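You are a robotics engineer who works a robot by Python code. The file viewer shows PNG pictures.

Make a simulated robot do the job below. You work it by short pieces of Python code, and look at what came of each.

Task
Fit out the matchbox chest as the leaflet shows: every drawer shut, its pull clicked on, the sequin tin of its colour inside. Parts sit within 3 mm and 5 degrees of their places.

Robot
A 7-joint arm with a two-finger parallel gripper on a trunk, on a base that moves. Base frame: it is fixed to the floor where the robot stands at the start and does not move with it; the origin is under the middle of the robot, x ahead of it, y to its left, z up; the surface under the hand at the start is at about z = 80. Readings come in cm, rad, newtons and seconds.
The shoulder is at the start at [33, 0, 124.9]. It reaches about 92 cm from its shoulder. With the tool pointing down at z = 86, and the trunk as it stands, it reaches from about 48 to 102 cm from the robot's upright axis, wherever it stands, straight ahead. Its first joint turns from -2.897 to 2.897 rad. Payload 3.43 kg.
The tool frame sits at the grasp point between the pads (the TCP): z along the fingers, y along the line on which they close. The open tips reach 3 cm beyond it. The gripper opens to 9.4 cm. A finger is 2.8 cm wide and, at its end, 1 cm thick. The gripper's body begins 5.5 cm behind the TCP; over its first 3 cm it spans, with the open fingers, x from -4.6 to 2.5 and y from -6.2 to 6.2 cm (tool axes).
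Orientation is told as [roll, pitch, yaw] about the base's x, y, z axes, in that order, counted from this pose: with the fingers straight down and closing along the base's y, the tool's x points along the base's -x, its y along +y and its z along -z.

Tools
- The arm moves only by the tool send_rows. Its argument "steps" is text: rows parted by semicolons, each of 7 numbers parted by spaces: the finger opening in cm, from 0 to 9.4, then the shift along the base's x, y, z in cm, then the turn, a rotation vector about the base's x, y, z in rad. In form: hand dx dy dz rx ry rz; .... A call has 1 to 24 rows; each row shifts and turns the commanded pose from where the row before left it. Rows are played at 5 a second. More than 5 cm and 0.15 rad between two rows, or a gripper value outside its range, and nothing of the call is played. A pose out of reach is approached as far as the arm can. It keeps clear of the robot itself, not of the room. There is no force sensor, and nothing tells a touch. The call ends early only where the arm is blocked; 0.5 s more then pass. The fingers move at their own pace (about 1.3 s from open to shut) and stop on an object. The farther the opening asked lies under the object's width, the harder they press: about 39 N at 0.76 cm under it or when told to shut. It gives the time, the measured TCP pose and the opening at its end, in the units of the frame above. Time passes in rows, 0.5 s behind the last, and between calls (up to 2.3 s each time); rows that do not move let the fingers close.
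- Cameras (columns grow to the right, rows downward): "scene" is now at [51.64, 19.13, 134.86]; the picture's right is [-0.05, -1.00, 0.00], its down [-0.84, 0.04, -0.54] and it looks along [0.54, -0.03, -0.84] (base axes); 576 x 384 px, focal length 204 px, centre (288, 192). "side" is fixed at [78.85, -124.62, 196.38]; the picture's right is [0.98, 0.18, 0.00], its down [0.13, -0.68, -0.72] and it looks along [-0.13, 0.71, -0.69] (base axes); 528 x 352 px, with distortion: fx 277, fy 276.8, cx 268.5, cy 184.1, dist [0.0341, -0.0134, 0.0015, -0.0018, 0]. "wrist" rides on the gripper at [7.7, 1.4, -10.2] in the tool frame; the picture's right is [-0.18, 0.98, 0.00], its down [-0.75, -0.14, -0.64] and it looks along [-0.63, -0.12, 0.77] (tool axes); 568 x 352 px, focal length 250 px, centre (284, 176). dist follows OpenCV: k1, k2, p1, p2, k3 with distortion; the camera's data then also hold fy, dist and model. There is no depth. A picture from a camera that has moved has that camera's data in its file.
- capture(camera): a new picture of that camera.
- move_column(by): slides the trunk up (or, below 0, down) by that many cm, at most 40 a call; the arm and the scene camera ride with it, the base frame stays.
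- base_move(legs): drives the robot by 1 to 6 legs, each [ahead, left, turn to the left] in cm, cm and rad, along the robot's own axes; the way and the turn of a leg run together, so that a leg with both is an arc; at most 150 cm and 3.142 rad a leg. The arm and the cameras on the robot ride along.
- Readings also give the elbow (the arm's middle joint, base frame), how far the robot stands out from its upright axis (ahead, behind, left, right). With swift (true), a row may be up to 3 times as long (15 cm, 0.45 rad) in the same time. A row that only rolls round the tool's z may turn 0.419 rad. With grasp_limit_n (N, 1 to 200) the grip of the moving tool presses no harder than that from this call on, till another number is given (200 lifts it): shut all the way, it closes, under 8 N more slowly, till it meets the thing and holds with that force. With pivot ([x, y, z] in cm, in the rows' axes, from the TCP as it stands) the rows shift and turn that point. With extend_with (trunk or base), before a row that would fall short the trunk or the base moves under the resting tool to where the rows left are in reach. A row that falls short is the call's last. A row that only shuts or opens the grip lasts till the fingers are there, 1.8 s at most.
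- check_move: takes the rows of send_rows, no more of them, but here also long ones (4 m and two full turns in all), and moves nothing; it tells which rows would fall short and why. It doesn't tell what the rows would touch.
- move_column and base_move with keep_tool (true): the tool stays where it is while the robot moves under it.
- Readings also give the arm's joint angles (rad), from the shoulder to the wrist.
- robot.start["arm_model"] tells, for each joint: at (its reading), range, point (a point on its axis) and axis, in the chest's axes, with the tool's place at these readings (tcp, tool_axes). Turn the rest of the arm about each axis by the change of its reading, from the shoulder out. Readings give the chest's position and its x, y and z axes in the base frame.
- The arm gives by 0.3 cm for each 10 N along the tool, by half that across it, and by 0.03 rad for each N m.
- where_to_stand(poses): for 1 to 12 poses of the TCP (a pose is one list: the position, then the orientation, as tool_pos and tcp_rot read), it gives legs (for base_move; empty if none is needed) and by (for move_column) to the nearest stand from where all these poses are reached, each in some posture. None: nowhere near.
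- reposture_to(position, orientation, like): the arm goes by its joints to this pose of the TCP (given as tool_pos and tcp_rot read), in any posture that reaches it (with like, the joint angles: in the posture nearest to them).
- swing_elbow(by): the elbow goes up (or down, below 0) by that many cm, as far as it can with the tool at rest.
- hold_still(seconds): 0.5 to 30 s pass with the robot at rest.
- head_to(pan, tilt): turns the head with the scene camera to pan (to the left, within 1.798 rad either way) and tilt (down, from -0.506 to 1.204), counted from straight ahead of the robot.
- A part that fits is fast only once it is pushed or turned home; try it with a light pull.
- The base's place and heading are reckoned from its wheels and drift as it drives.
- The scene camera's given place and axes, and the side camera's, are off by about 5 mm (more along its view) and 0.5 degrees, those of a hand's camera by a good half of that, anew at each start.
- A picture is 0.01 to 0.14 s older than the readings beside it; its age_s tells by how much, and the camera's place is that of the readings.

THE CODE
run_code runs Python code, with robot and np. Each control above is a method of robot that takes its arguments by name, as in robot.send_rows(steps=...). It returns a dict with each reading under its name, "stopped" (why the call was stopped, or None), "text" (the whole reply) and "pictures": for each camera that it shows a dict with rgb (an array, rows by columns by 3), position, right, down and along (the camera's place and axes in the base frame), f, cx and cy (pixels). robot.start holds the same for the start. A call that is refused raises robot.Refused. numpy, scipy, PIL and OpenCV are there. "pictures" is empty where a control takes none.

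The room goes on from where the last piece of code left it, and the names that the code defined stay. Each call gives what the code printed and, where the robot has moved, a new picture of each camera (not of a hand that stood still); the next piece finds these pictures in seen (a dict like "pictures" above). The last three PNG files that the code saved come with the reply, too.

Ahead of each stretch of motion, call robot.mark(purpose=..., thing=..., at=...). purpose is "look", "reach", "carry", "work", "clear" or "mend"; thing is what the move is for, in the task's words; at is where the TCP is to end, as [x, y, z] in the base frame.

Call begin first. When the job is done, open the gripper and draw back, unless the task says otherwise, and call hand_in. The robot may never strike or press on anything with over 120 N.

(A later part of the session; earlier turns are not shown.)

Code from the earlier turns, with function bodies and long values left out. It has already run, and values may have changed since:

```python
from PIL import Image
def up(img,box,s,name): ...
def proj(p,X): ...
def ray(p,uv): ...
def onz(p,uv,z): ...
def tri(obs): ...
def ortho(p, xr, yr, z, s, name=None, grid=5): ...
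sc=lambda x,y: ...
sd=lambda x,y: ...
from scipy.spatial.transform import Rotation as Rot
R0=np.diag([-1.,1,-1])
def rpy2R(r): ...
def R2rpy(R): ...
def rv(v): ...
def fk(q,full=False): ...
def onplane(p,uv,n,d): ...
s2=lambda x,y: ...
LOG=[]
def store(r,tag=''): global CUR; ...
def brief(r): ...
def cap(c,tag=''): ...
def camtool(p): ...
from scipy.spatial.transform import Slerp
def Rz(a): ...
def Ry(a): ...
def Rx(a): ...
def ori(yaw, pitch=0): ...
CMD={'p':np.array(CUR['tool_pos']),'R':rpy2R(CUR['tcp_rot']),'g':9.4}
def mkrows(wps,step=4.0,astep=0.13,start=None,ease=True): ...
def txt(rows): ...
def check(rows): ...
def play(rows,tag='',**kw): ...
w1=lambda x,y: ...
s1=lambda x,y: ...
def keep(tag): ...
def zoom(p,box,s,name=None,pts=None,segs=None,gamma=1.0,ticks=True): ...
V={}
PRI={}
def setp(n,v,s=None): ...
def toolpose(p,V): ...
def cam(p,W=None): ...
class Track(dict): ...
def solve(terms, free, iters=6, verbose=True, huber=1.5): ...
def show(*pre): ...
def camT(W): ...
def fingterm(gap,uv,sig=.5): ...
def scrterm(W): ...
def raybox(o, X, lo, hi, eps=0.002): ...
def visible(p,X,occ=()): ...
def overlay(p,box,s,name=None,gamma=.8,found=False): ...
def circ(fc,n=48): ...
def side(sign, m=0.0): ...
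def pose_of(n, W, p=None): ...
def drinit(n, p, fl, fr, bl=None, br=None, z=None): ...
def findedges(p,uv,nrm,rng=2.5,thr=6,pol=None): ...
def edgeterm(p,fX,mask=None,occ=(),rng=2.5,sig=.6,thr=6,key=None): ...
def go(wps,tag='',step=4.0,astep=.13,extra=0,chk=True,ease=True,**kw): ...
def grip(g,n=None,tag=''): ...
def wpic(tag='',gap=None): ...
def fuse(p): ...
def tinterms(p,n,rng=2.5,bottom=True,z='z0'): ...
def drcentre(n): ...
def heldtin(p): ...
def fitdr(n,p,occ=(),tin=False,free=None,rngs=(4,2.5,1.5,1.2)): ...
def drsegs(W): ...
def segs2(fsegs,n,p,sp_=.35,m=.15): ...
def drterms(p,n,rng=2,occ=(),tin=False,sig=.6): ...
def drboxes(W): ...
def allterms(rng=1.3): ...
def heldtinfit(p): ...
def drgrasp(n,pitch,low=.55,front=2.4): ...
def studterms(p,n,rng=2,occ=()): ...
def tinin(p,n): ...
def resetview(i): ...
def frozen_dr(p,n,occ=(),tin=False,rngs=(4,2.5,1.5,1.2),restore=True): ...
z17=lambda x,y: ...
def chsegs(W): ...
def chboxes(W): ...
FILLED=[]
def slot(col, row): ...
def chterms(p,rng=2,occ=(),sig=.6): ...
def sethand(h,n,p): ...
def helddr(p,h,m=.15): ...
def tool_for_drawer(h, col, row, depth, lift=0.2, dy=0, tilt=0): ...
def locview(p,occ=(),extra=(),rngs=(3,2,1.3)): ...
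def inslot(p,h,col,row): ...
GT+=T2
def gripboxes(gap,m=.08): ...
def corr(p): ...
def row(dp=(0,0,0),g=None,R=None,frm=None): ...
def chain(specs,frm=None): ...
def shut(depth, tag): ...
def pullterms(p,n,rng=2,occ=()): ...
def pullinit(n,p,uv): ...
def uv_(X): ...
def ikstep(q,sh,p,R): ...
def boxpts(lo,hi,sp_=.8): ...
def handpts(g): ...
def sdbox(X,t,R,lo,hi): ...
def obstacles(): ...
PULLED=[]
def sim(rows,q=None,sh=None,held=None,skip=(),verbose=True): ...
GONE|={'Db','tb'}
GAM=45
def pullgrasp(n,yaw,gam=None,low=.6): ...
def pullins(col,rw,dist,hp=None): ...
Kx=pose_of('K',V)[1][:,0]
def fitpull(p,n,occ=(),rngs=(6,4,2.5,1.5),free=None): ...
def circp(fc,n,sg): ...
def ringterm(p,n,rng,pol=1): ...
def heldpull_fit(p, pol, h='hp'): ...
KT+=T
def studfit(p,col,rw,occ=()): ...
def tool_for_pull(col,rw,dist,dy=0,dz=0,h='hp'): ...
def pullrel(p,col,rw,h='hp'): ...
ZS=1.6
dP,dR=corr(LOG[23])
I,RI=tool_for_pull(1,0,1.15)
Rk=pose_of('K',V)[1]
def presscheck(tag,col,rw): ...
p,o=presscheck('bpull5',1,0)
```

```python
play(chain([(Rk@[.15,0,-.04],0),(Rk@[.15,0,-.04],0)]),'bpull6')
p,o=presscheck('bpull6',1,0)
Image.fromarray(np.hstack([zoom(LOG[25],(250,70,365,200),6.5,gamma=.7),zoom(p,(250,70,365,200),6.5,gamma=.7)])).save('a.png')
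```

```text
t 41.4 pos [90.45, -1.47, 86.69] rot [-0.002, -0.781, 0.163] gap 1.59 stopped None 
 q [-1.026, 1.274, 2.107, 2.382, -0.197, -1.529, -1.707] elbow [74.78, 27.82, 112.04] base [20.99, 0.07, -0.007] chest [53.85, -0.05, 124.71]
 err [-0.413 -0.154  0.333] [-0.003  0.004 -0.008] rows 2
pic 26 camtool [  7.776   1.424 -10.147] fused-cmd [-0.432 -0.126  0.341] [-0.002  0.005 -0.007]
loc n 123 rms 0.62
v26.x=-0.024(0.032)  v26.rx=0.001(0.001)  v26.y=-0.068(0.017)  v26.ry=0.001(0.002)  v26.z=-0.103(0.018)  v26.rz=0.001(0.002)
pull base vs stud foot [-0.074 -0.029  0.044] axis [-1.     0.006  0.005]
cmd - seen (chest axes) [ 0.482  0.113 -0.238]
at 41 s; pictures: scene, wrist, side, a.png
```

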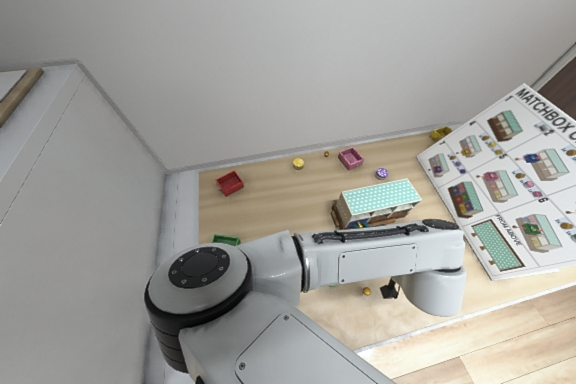

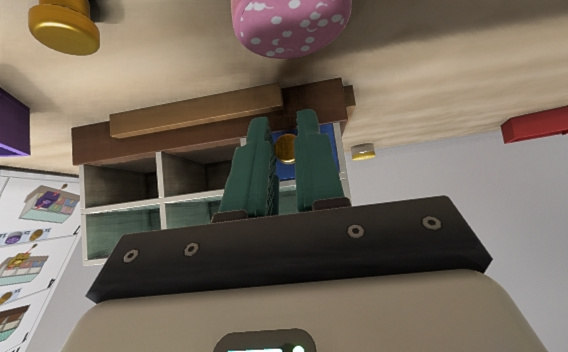

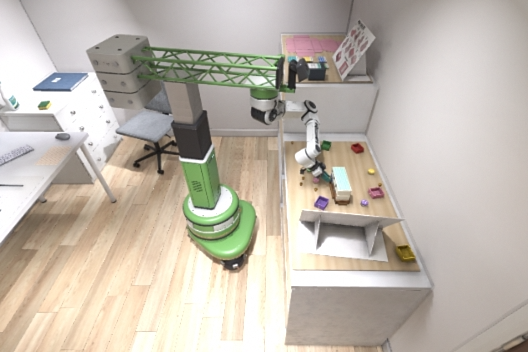

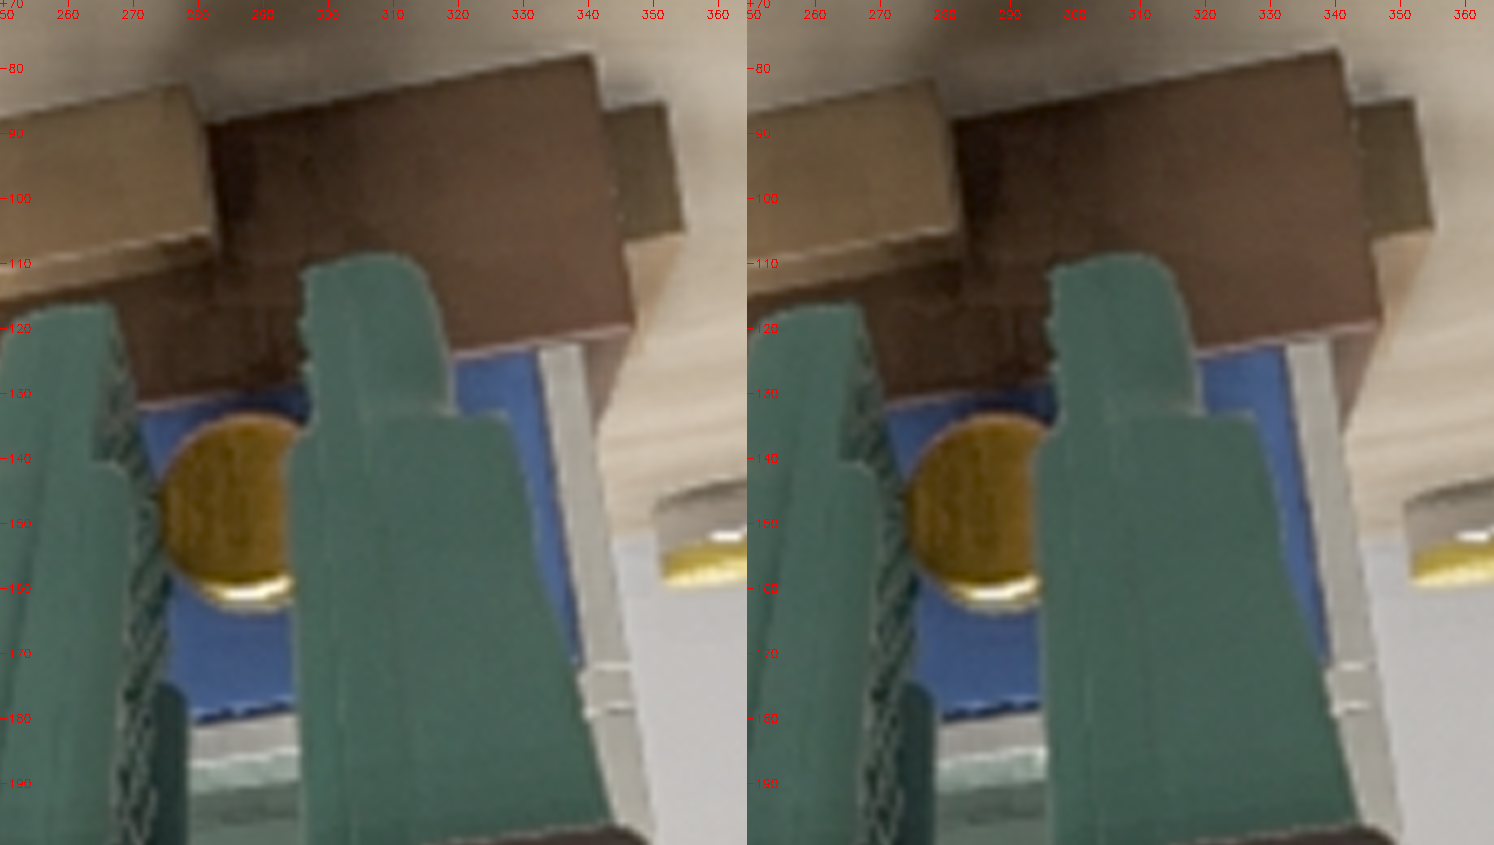

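```python
play(chain([(Rk@[-.5,0,.1],0),(Rk@[-.35,0,0],0),(Rk@[-.25,0,0],0)]),'bpull7')
p,o=presscheck('bpull7',1,0)
Image.fromarray(np.hstack([zoom(LOG[26],(235,100,355,200),6.5,gamma=.7),zoom(p,(235,100,355,200),6.5,gamma=.7)])).save('a.png')
zoom(cap('scene'),(320,175,440,260),10,'b.png');None
```

```text
t 42.3 pos [89.76, -1.52, 86.66] rot [-0.002, -0.785, 0.16] gap 1.59 stopped None 
 q [-1.031, 1.265, 2.121, 2.4, -0.176, -1.548, -1.71] elbow [74.75, 27.93, 111.65] base [21.0, 0.07, -0.007] chest [53.91, -0.05, 124.69]
 err [-0.019 -0.017  0.203] [-0.002  0.    -0.011] rows 3
pic 27 camtool [  7.66    1.313 -10.06 ] fused-cmd [ 0.019 -0.016  0.125] [-0.001  0.001 -0.01 ]
loc n 119 rms 0.55
v27.x=-0.004(0.034)  v27.rx=0.000(0.001)  v27.y=-0.078(0.018)  v27.ry=-0.001(0.002)  v27.z=-0.089(0.019)  v27.rz=0.001(0.002)
pull base vs stud foot [-0.675 -0.028  0.045] axis [-1.     0.008 -0.   ]
cmd - seen (chest axes) [-0.01   0.107 -0.12 ]
at 42 s; pictures: scene, wrist, side, a.png, b.png
```

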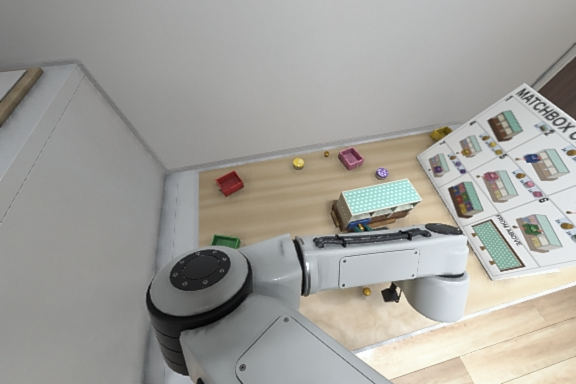

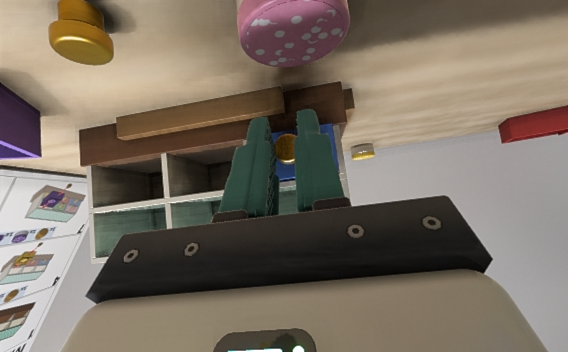

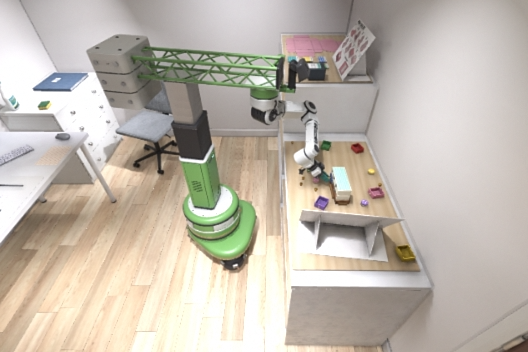

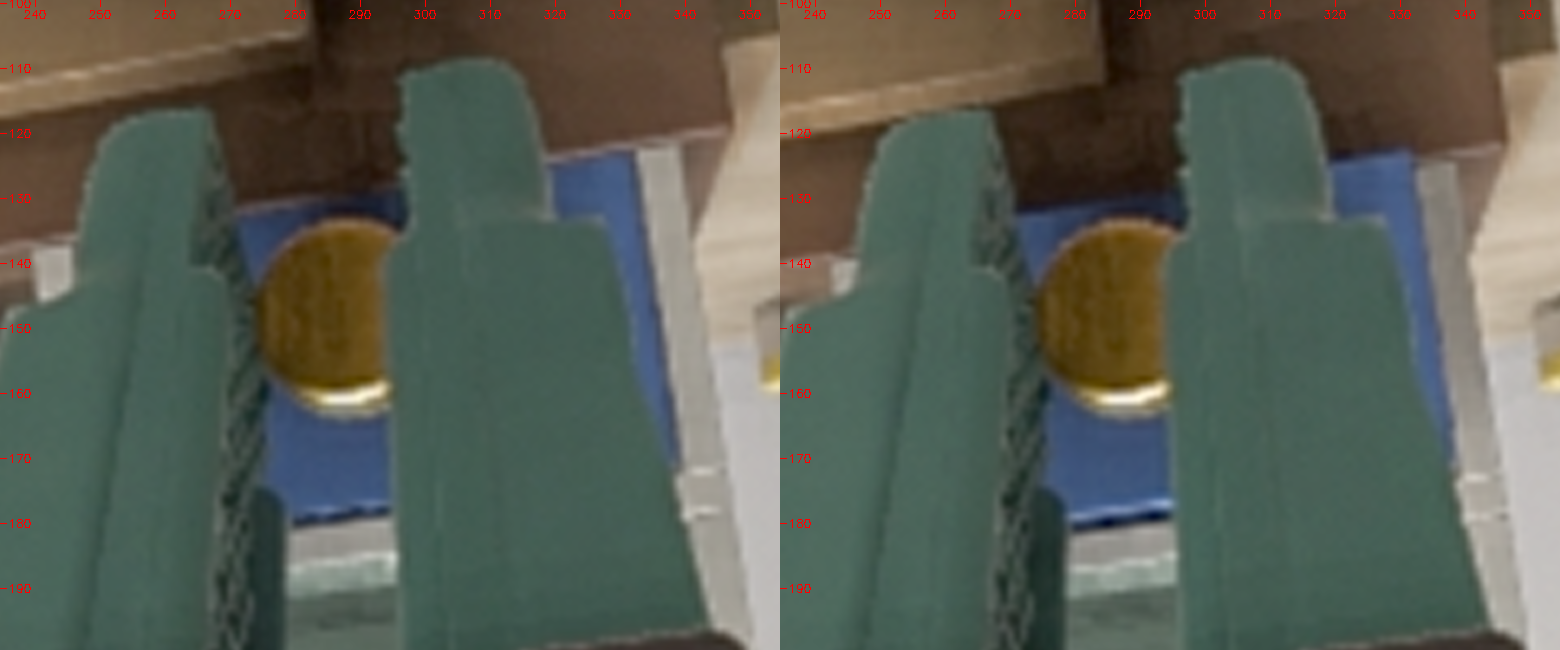

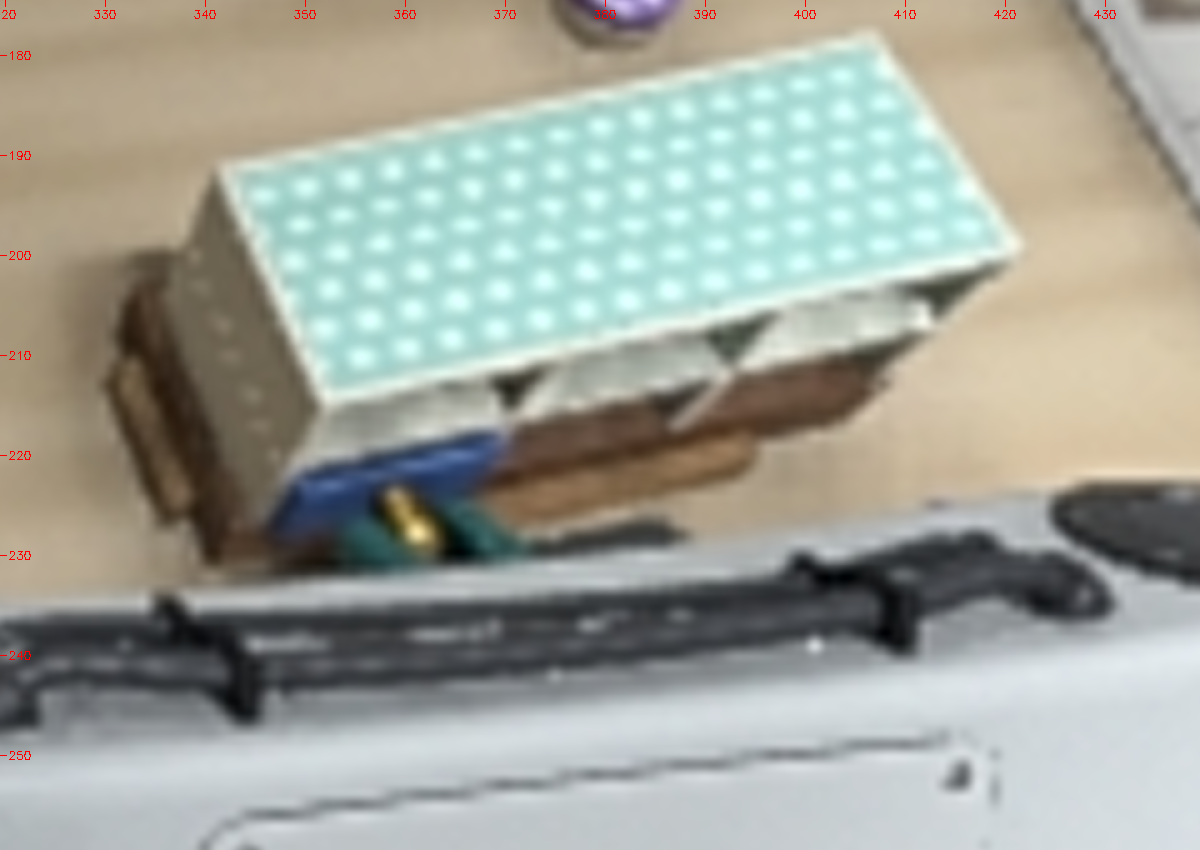

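```python
play(chain([(Rk@[.35,0,0],0),(Rk@[.35,0,0],0)]),'bpull8')
robot.mark(purpose='clear',thing='pull on the blue drawer',at=list(CMD['p']+Rk@[-3.5,0,5]))
grip(2.8)
PULLED.append((1,0))
p0=CMD['p'].copy()
go([(p0+Rk@[-1.8,0,.6],None,3.2),(p0+Rk@[-2.5,5,7],ori(14,22),5)],'bpull9',step=3)
p=wpic('bpull9');p['filled']=list(FILLED);locview(p)
zoom(p,(130,30,330,200),8,'a.png',gamma=.7);None
```

```text
t 43.0 pos [90.43, -1.5, 86.7] rot [-0.001, -0.782, 0.159] gap 1.59 stopped None 
 q [-1.031, 1.269, 2.108, 2.386, -0.19, -1.532, -1.703] elbow [74.67, 28.11, 111.93] base [20.99, 0.07, -0.007] chest [53.88, -0.05, 124.7]
 err [-0.039 -0.116  0.243] [-0.002  0.004 -0.011] rows 2
t 43.8 pos [90.6, -1.4, 86.62] rot [-0.002, -0.782, 0.17] gap 2.79 stopped None 
 q [-1.031, 1.265, 2.107, 2.382, -0.192, -1.536, -1.705] elbow [74.43, 27.94, 111.64] base [21.0, 0.07, -0.007] chest [53.9, -0.04, 124.69]
 err [ 0.131 -0.016  0.163] [-0.003  0.003 -0.001] rows 1
t 45.4 pos [87.18, 2.99, 93.59] rot [-0.007, -0.386, 0.245] gap 5.03 stopped None 
 q [-1.192, 1.442, 1.848, 2.382, -0.894, -1.438, -1.511] elbow [70.84, 32.27, 119.22] base [21.0, 0.07, -0.007] chest [53.89, -0.13, 125.08]
 err [ 0.027 -0.127  0.133] [-0.006 -0.004 -0.002] rows 5
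pic 29 camtool [  7.665   1.438 -10.099] fused-cmd [ 0.018 -0.06   0.097] [-0.005 -0.003 -0.002]
loc n 249 rms 0.38
v29.x=-0.065(0.022)  v29.rx=0.000(0.001)  v29.y=-0.011(0.012)  v29.ry=0.001(0.001)  v29.z=0.039(0.019)  v29.rz=0.001(0.001)
at 45 s; pictures: scene, wrist, side, a.png
```

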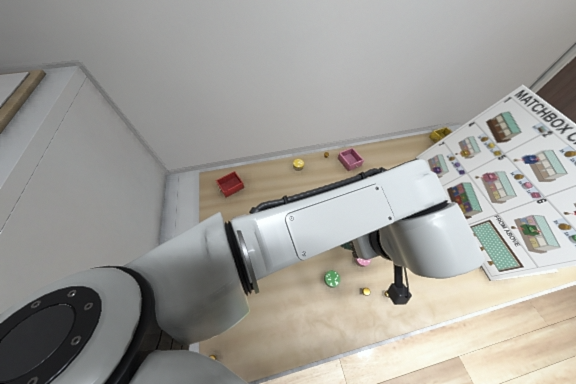

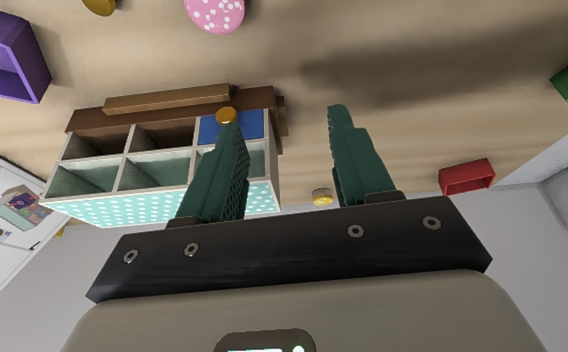

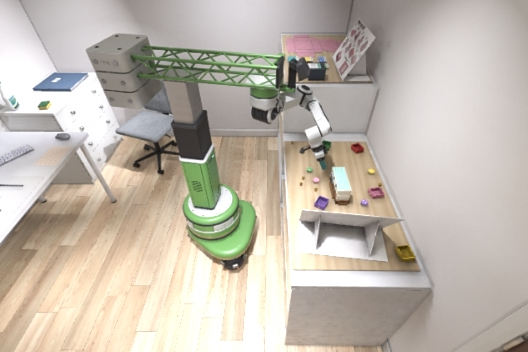

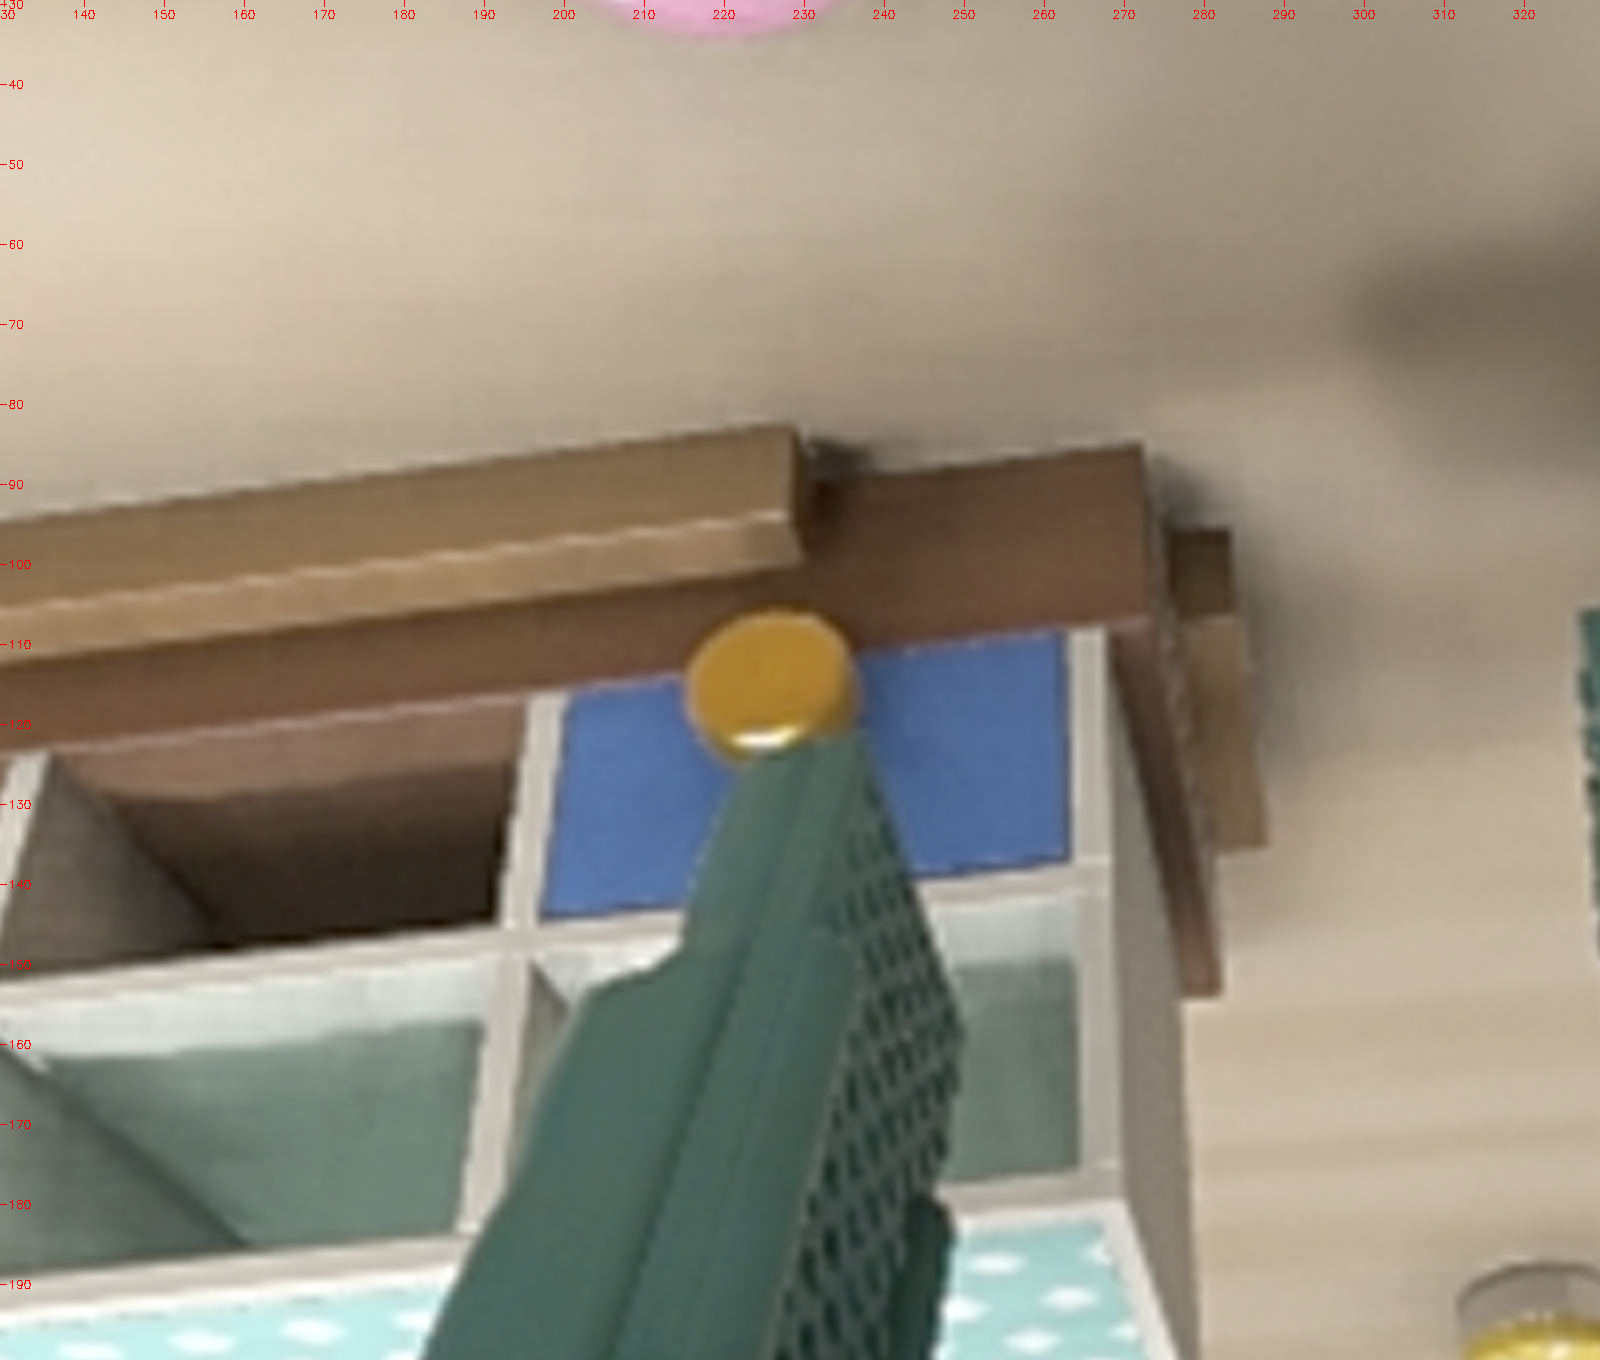

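```python
def seat(p,col,rw,occ=(),full=False):
    t,R=pose_of('K',V);X=t+R@(slot(col,rw)+[0,0,ZS]);n='Q'
    for k,v in zip('xyz',X):setp(n+'.'+k,v,.5 if k!='z' else .005)
    setp('Q.a',V['K.a'],1e-4);setp('Q.b',-np.pi/2,1e-4)
    for rng in(3,2,1.3):
        T=pullterms(p,n,rng,occ) if full else ringterm(p,n,rng,0);solve(T,['Q.'],iters=3,verbose=False)
    r=np.concatenate([f(V) for f in T]);o=R.T@(pose_of('Q',V)[0]-X);print('pull foot vs seat',o,len(r),np.sqrt((r**2).mean()).round(2));return o
seat(p,1,0);overlay(p,(195,90,270,150),14,'a.png',gamma=.7);KT+=chterms(p,1.3)
yawt=np.degrees(V['Dr.a'])+90
Tt=np.array([V['tr.x'],V['tr.y'],V['z0']+4.0])
wps=[(Tt+[1,-6,8.5],ori(yawt-3,4),5),(Tt+[0,0,4],ori(yawt),5),(Tt,ori(yawt),5)]
r1=mkrows(wps);q=sim(r1,skip=['tr'])
c=drcentre('Dr');r2=mkrows([(Tt+[.5,0,4.5],None,3.7),([c[0]-10,c[1]+1,92],None,3.7),([c[0],c[1],89],None,3.7),([c[0],c[1],85.3],None,3.7)],start=r1[-1]);q=sim(r2,q,skip=['tr','Dr'])
G,RG=drgrasp('Dr',20);r3=mkrows([([c[0],c[1],88.6],None,4),(G+[0,0,4.2],RG,7.4),(G,RG,7.4)],start=r2[-1]);q=sim(r3,q,skip=['tr','Dr'])
print(check(r1+r2+r3))
```

```text
pull foot vs seat [ 0.069 -0.037  0.   ] 45 0.48
ik err 0.0000 q end [-1.72  1.51  2.07  1.69 -1.44 -1.08 -0.57] min margin [1.11 0.51 0.49 0.19 1.37 0.62 1.54] elbow [ 51.  37. 121.]
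   fingers/desk 1.0@10, fingers/Dg 3.1@10, fingers/chest 3.6@0 | rows 11
ik err 0.0003 q end [-0.68  1.33  2.54  0.1  -2.53 -1.25  0.07] min margin [1.13 0.57 0.02 0.06 0.33 0.7  2.43] elbow [ 83.  20. 113.]
   fingers/desk 1.5@10, fingers/Dg 3.4@0, body/wall 3.8@9 | rows 11
ik err 0.0365 q end [-0.86  1.3   2.4   0.17 -2.72 -1.24  1.88] min margin [1.9  0.7  0.16 0.1  0.14 0.68 1.12] elbow [ 79.  25. 112.]
   fingers/desk 0.6@15, body/wall 3.8@0 | rows 16
every row is in reach
at 45 s; pictures: scene, wrist, side, a.png
```

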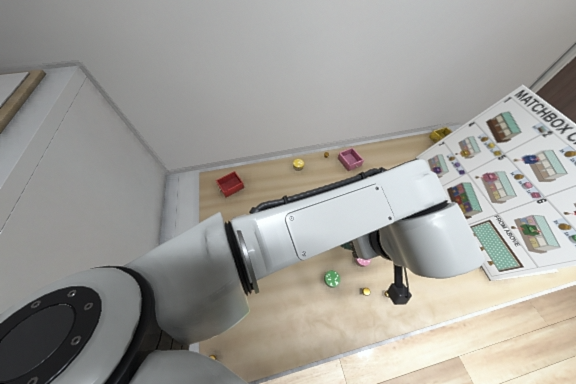

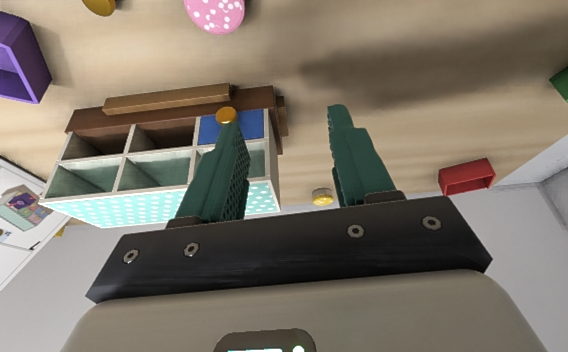

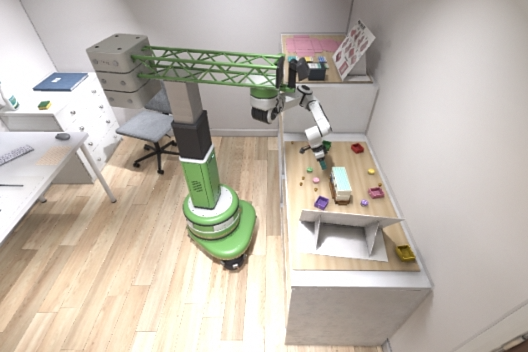

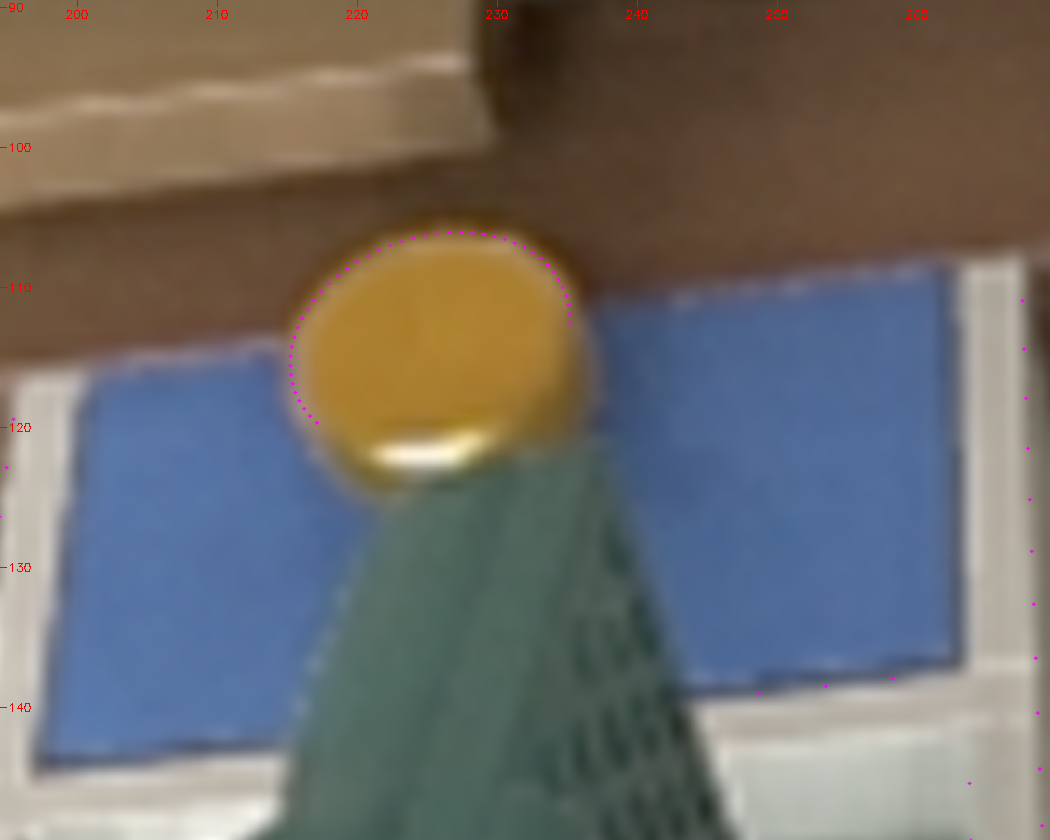

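```python
sh=np.array(CUR['chest position']);q=sim(r1,skip=['tr'],verbose=False)
st=dict(p=Tt+[9,0,6],R=ori(yawt),g=3.7)
r2=mkrows([([c[0]-8,c[1]+1,92],None,3.7),([c[0],c[1],89],None,3.7),([c[0],c[1],85.3],None,3.7)],start=st);q=sim(r2,q,sh+[9,0,0],skip=['tr','Dr'])
r3=mkrows([([c[0],c[1],88.6],None,4),(G+[0,0,4.2],RG,7.4),(G,RG,7.4)],start=r2[-1]);q=sim(r3,q,sh+[9,0,0],skip=['tr','Dr'])
robot.mark(purpose='reach',thing='red sequin tin',at=list(Tt))
go([(Tt+[1,-8,9],ori(yawt-4,5),5),(Tt+[0,0,4],ori(yawt),5)],'rtin1')
p=wpic('rtin1')
def fittin(p,n,rngs=(5,3,2,1.3)):
    old=(V[n+'.x'],V[n+'.y'])
    for rng in rngs:T=tinterms(p,n,rng);solve(T,[n+'.'],iters=3,verbose=False)
    r=np.concatenate([f(V) for f in T]);print(n,len(r),np.sqrt((r**2).mean()).round(2),np.round(old,2),'->',round(V[n+'.x'],2),round(V[n+'.y'],2));return T
T=fittin(p,'tr');overlay(p,(200,50,380,200),6,'a.png');None
```

```text
ik err 0.0001 q end [-1.16  1.4   1.92  0.92 -1.65 -1.19 -0.33] min margin [1.16 0.56 0.59 0.86 1.19 0.76 2.46] elbow [ 81.  32. 118.]
   fingers/desk 1.5@7, body/wall 3.8@6 | rows 8
ik err 0.0000 q end [-1.28  1.25  1.73  0.77 -1.82 -1.23  1.61] min margin [1.53 0.71 0.66 0.73 1.04 0.75 1.39] elbow [ 76.  32. 113.]
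   fingers/desk 0.6@15, body/wall 3.8@0 | rows 16
t 47.8 pos [80.22, 33.73, 88.85] rot [-0.005, -0.001, 0.547] gap 5.03 stopped None 
 q [-1.805, 1.463, 1.901, 1.758, -1.398, -1.265, -0.546] elbow [48.65, 36.73, 119.85] base [21.0, 0.07, -0.007] chest [53.88, -0.13, 125.09]
 err [-0.039  0.014  0.011] [-0.004 -0.003 -0.005] rows 10
pic 30 camtool [  7.852   1.4   -10.255] fused-cmd [-0.067 -0.006  0.059] [-0.002 -0.003 -0.004]
tr 61 0.51 [80.26 33.72] -> 80.2 33.7
at 48 s; pictures: scene, wrist, side, a.png
```

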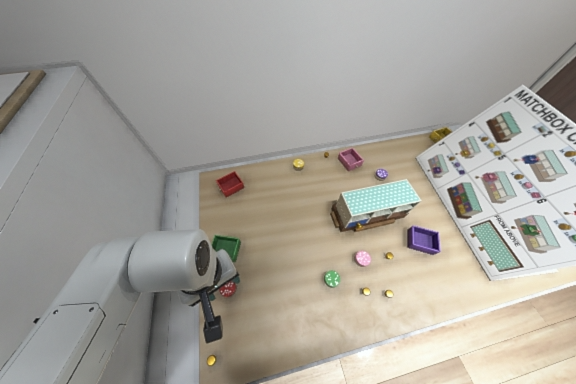

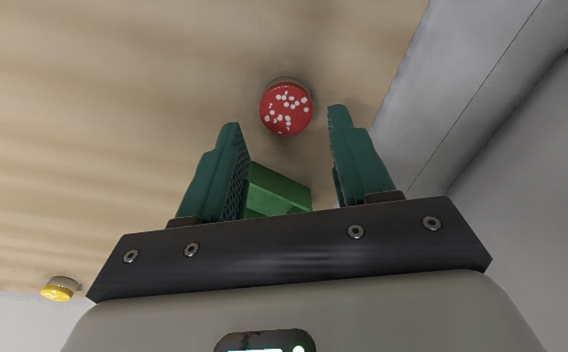

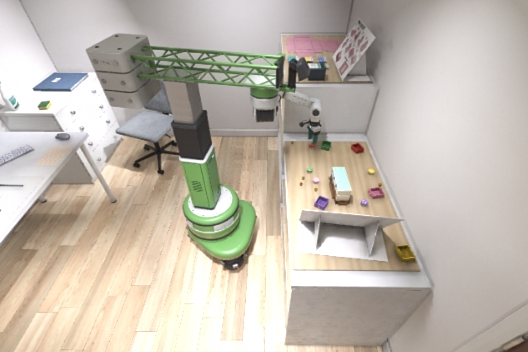

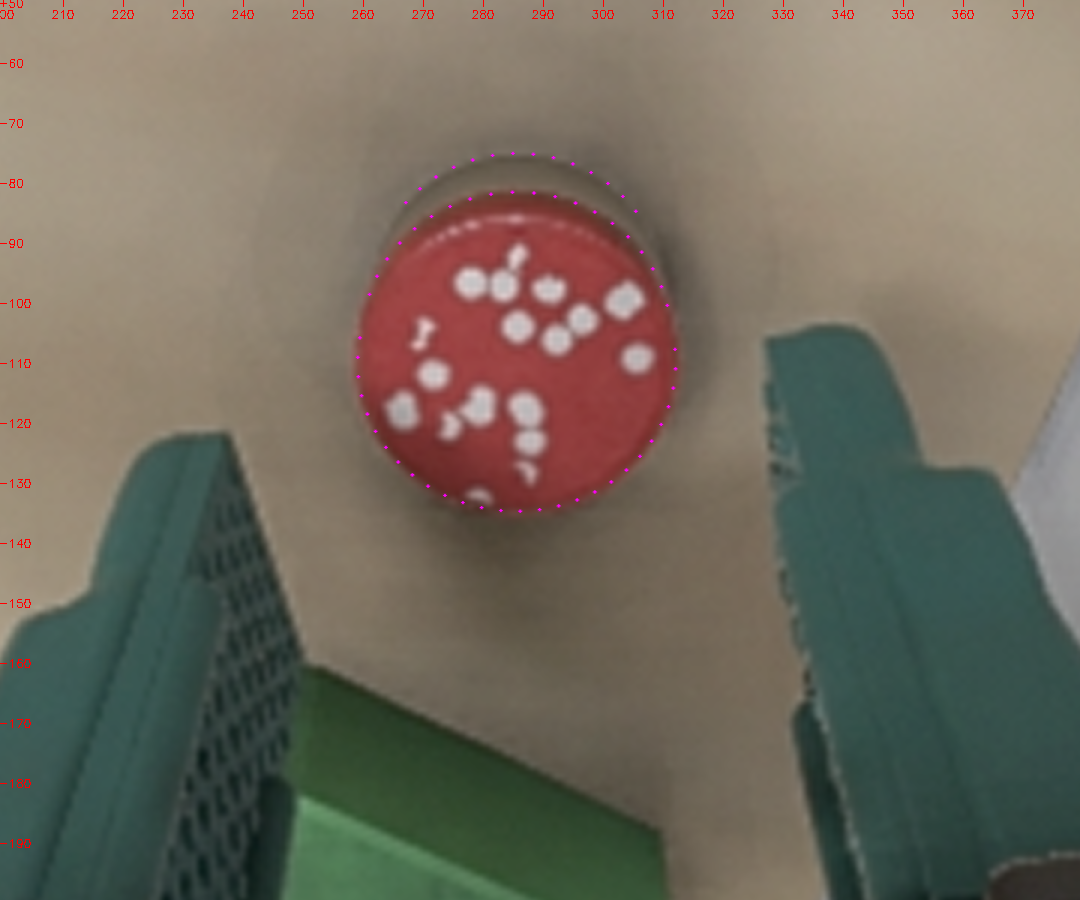

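```python
def resync(tag=''):
    p=cap('wrist',tag);e,Rm=fuse(p);CMD['p']=e;CMD['R']=Rm;p['cmd']=(e.copy(),Rm.copy());print('resync',e,R2rpy(Rm),'pic',p['id']);return p
def drive(legs,tag=''):
    r=store(robot.base_move(legs=legs),tag);brief(r);return resync(tag)
GT+=T
go([([V['tr.x'],V['tr.y'],V['z0']+4.0],None,5)],'rtin2',step=2.5)
grip(0,12);ZPICK=CUR['tool_pos'][2];GONE.add('tr')
c=drcentre('Dr');robot.mark(purpose='carry',thing='red sequin tin',at=[c[0],c[1],85.3])
go([(CMD['p']+[.3,0,3],None,0),(CMD['p']+[3,.3,7],None,0)],'rtin3',step=3)
drive([[9,0,0]],'standB')
go([([c[0]-7,c[1],91.8],None,0),([c[0],c[1],89.5],ori(yawt),0)],'rtin4')
p=wpic('rtin4');fitdr('Dr',p,heldtin(p));heldtinfit(p)
overlay(p,(200,40,380,200),7,'a.png',gamma=.7);None
```

```text
t 48.8 pos [80.22, 33.67, 84.89] rot [-0.003, -0.003, 0.547] gap 5.03 stopped None 
 q [-1.792, 1.396, 1.943, 1.705, -1.335, -1.229, -0.536] elbow [49.54, 35.99, 117.49] base [21.0, 0.07, -0.007] chest [53.89, -0.13, 125.1]
 err [ 0.015 -0.032  0.051] [-0.001 -0.004 -0.005] rows 3
t 50.3 pos [80.17, 33.63, 84.85] rot [-0.003, -0.001, 0.547] gap 3.68 stopped None 
 q [-1.794, 1.395, 1.944, 1.707, -1.333, -1.229, -0.536] elbow [49.56, 36.38, 117.18] base [21.0, 0.07, -0.007] chest [53.89, -0.13, 125.1]
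 err [-0.035 -0.072  0.011] [-0.002 -0.002 -0.005] rows 1
t 51.5 pos [83.18, 33.89, 91.99] rot [-0.003, -0.001, 0.547] gap 3.68 stopped None 
 q [-1.738, 1.492, 1.834, 1.721, -1.452, -1.321, -0.555] elbow [51.47, 36.86, 121.1] base [20.99, 0.07, -0.007] chest [53.97, -0.07, 124.94]
 err [-0.025 -0.112  0.151] [-0.002 -0.002 -0.005] rows 4
t 53.0 pos [92.27, 33.84, 91.99] rot [-0.003, -0.001, 0.546] gap 3.68 stopped None 
 q [-1.74, 1.492, 1.834, 1.719, -1.45, -1.319, -0.555] elbow [60.48, 36.69, 120.97] base [29.64, -0.03, -0.003] chest [62.98, -0.13, 124.8]
resync [92.201 33.85  91.989] [-0.001 -0.001  0.547] pic 31
t 54.6 pos [111.26, 35.8, 89.36] rot [-0.004, 0.002, 0.547] gap 3.68 stopped None 
 q [-1.215, 1.367, 1.674, 1.002, -1.454, -1.375, -0.36] elbow [78.79, 32.55, 116.67] base [29.59, -0.03, -0.003] chest [62.87, -0.17, 124.67]
 err [ 0.038 -0.03  -0.14 ] [-0.004 -0.    -0.005] rows 6
pic 32 camtool [  7.784   1.245 -10.2  ] fused-cmd [ 0.004 -0.038 -0.049] [-0.003  0.    -0.004]
Dr n 79 rms 0.37
Dr.x=109.375(0.013)  Dr.y=38.791(0.007)  Dr.a=-1.021(0.003)
htin.x=0.012(0.020)  htin.y=-0.000(0.010)  htin.z=2.010(0.037)
at 55 s; pictures: scene, wrist, side, a.png
```

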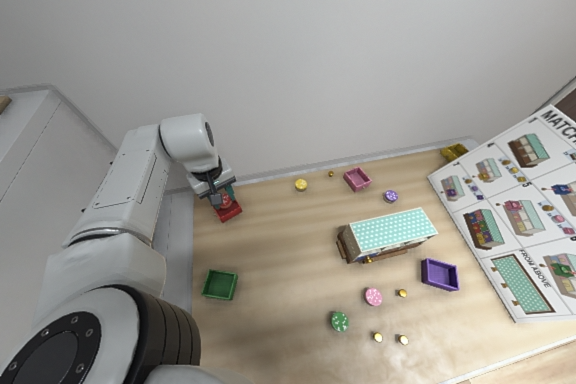

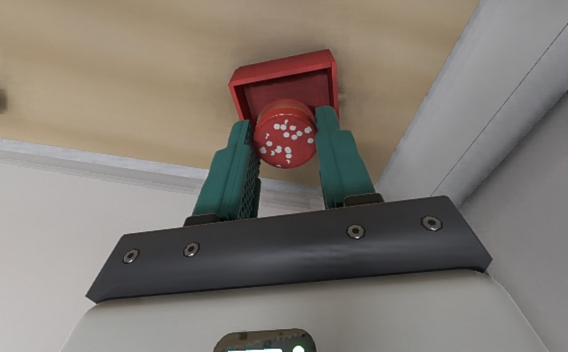

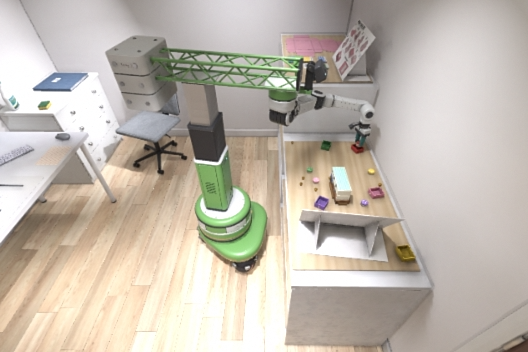

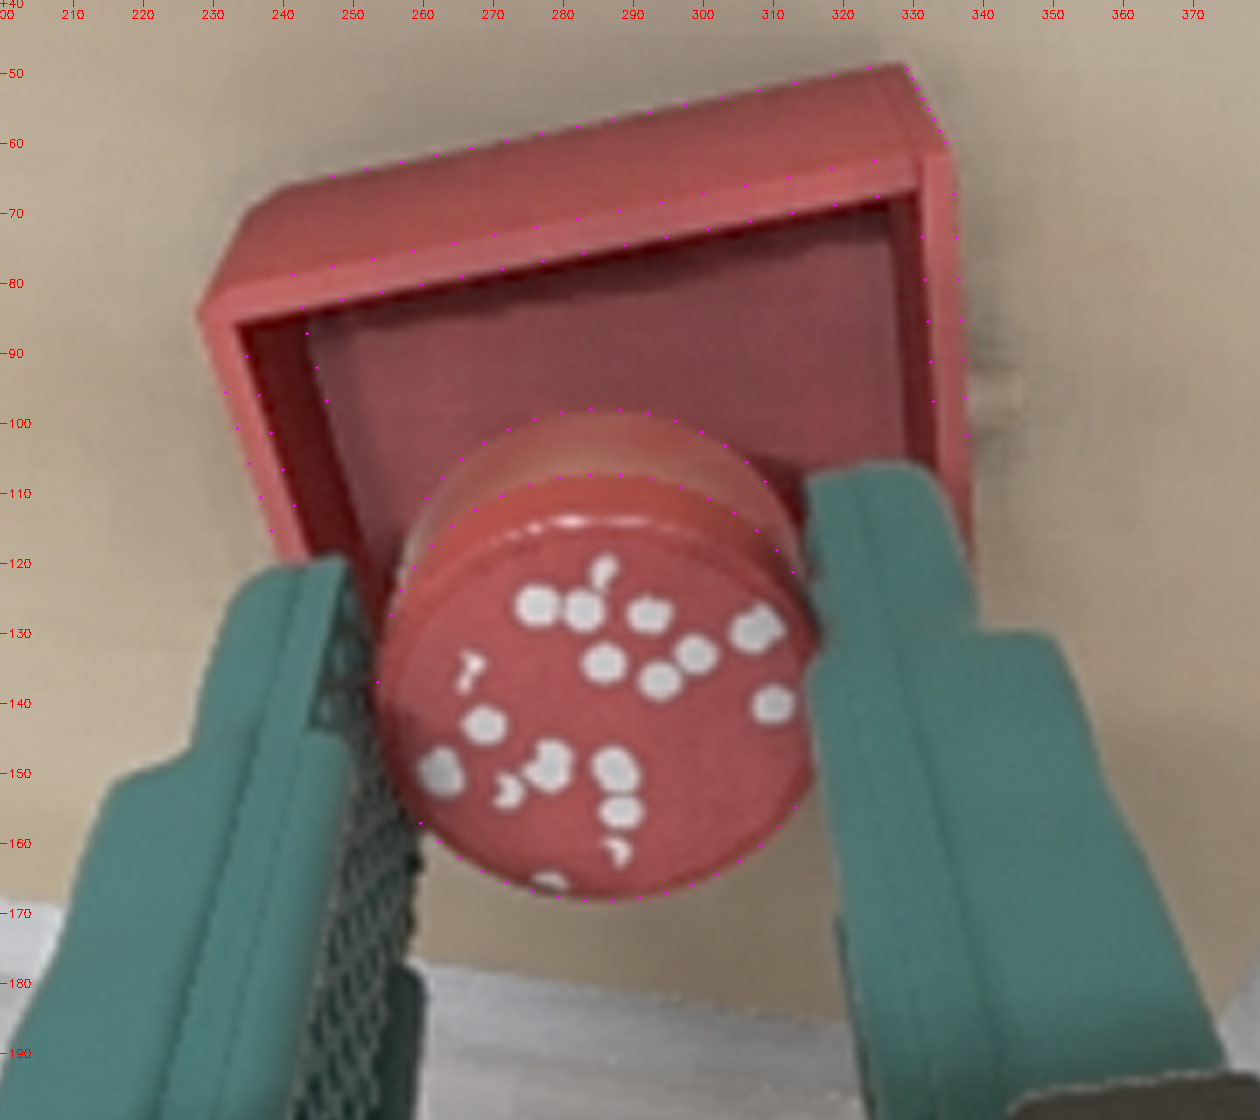

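```python
def seenz(p,n,occ=(),tin=False):
    old={k:V[k] for k in V if k.startswith(n+'.')};setp(n+'.z',V['z0'],.08)
    for rng in(1.5,1.2):solve(drterms(p,n,rng,occ,tin),[n+'.'],iters=3,verbose=False)
    z=V.pop(n+'.z');PRI.pop(n+'.z');c=drcentre(n);c[2]=z;V.update(old);return c
def place_tin(p,n,name):
    c=seenz(p,n,heldtin(p));dP,dR=corr(p);a=V[n+'.a']
    R=min([ori(np.degrees(a)+s) for s in(90,-90)],key=lambda R:Rot.from_matrix(R@CMD['R'].T).magnitude())
    tgt=c-R@[V['htin.x'],V['htin.y'],0]+[0,0,.42+4.03]+dP;print('centre',c,'target',tgt,'shift',tgt-CMD['p'])
    go([([tgt[0],tgt[1],tgt[2]+2.4],dR@R,0),(tgt,dR@R,0)],name+'tinset',step=1.6)
    robot.mark(purpose='clear',thing=name+' sequin tin',at=list(tgt+[0,0,3.3]))
    grip(4.0)
def to_drawer(n,name,pitch=20,dry=False):
    G,RG=drgrasp(n,pitch);p0=CMD['p'].copy();Rm=Slerp([0,1],Rot.from_matrix([CMD['R'],RG]))(.4).as_matrix()
    wps=[(p0+[0,0,3.3],None,4.0),((p0+G)/2+[0,0,5.5],Rm,6),(G+[0,0,4.2],RG,7.4),(G,RG,7.4)]
    sim(mkrows(wps,2.5),skip=[n])
    if dry:return
    robot.mark(purpose='reach',thing=name+' drawer',at=list(G))
    go(wps,name+'dr1',step=2.5)
    p=wpic(name+'dr1');fitdr(n,p,(),True);tinin(p,n);overlay(p,(190,70,390,220),7,'a.png',gamma=.7);return p
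place_tin(p,'Dr','red')
p=to_drawer('Dr','red')
```

```text
centre [111.119  35.906  80.916] target [111.125  35.95   85.415] shift [-0.097  0.12  -4.085]
t 55.7 pos [111.16, 35.98, 85.42] rot [-0.002, -0.001, 0.555] gap 3.68 stopped None 
 q [-1.194, 1.311, 1.702, 0.935, -1.435, -1.311, -0.333] elbow [79.64, 31.4, 114.71] base [29.59, -0.03, -0.003] chest [62.87, -0.12, 124.85]
 err [0.035 0.03  0.005] [-0.004 -0.002  0.001] rows 4
t 56.4 pos [111.18, 35.98, 85.39] rot [-0.002, -0.001, 0.555] gap 3.97 stopped None 
 q [-1.194, 1.309, 1.702, 0.934, -1.435, -1.311, -0.332] elbow [79.69, 31.96, 114.82] base [29.59, -0.03, -0.003] chest [62.87, -0.12, 124.85]
 err [ 0.055  0.03  -0.025] [-0.004 -0.002  0.001] rows 1
ik err 0.0000 q end [-1.28  1.2   1.57  0.77 -1.67 -1.3   1.6 ] min margin [1.51 0.8  0.87 0.73 1.19 0.65 1.4 ] elbow [ 76.  32. 111.]
   fingers/desk 0.6@16, body/wall 3.9@0 | rows 17
t 60.3 pos [109.36, 38.73, 84.67] rot [-0.001, -0.35, -1.018] gap 7.39 stopped None 
 q [-1.286, 1.192, 1.562, 0.761, -1.662, -1.302, 1.604] elbow [76.42, 31.68, 111.4] base [29.59, -0.03, -0.003] chest [62.88, -0.09, 124.9]
 err [-0.046 -0.011 -0.017] [-0.001  0.     0.002] rows 17
pic 33 camtool [  7.774   1.552 -10.195] fused-cmd [-0.017  0.048 -0.014] [-0.    -0.     0.002]
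Dr n 126 rms 0.57
Dr.x=109.301(0.007)  Dr.y=38.901(0.008)  Dr.a=-1.018(0.003)
tin off centre -0.08 0.03 top 2.51
at 60 s; pictures: scene, wrist, side, a.png
```

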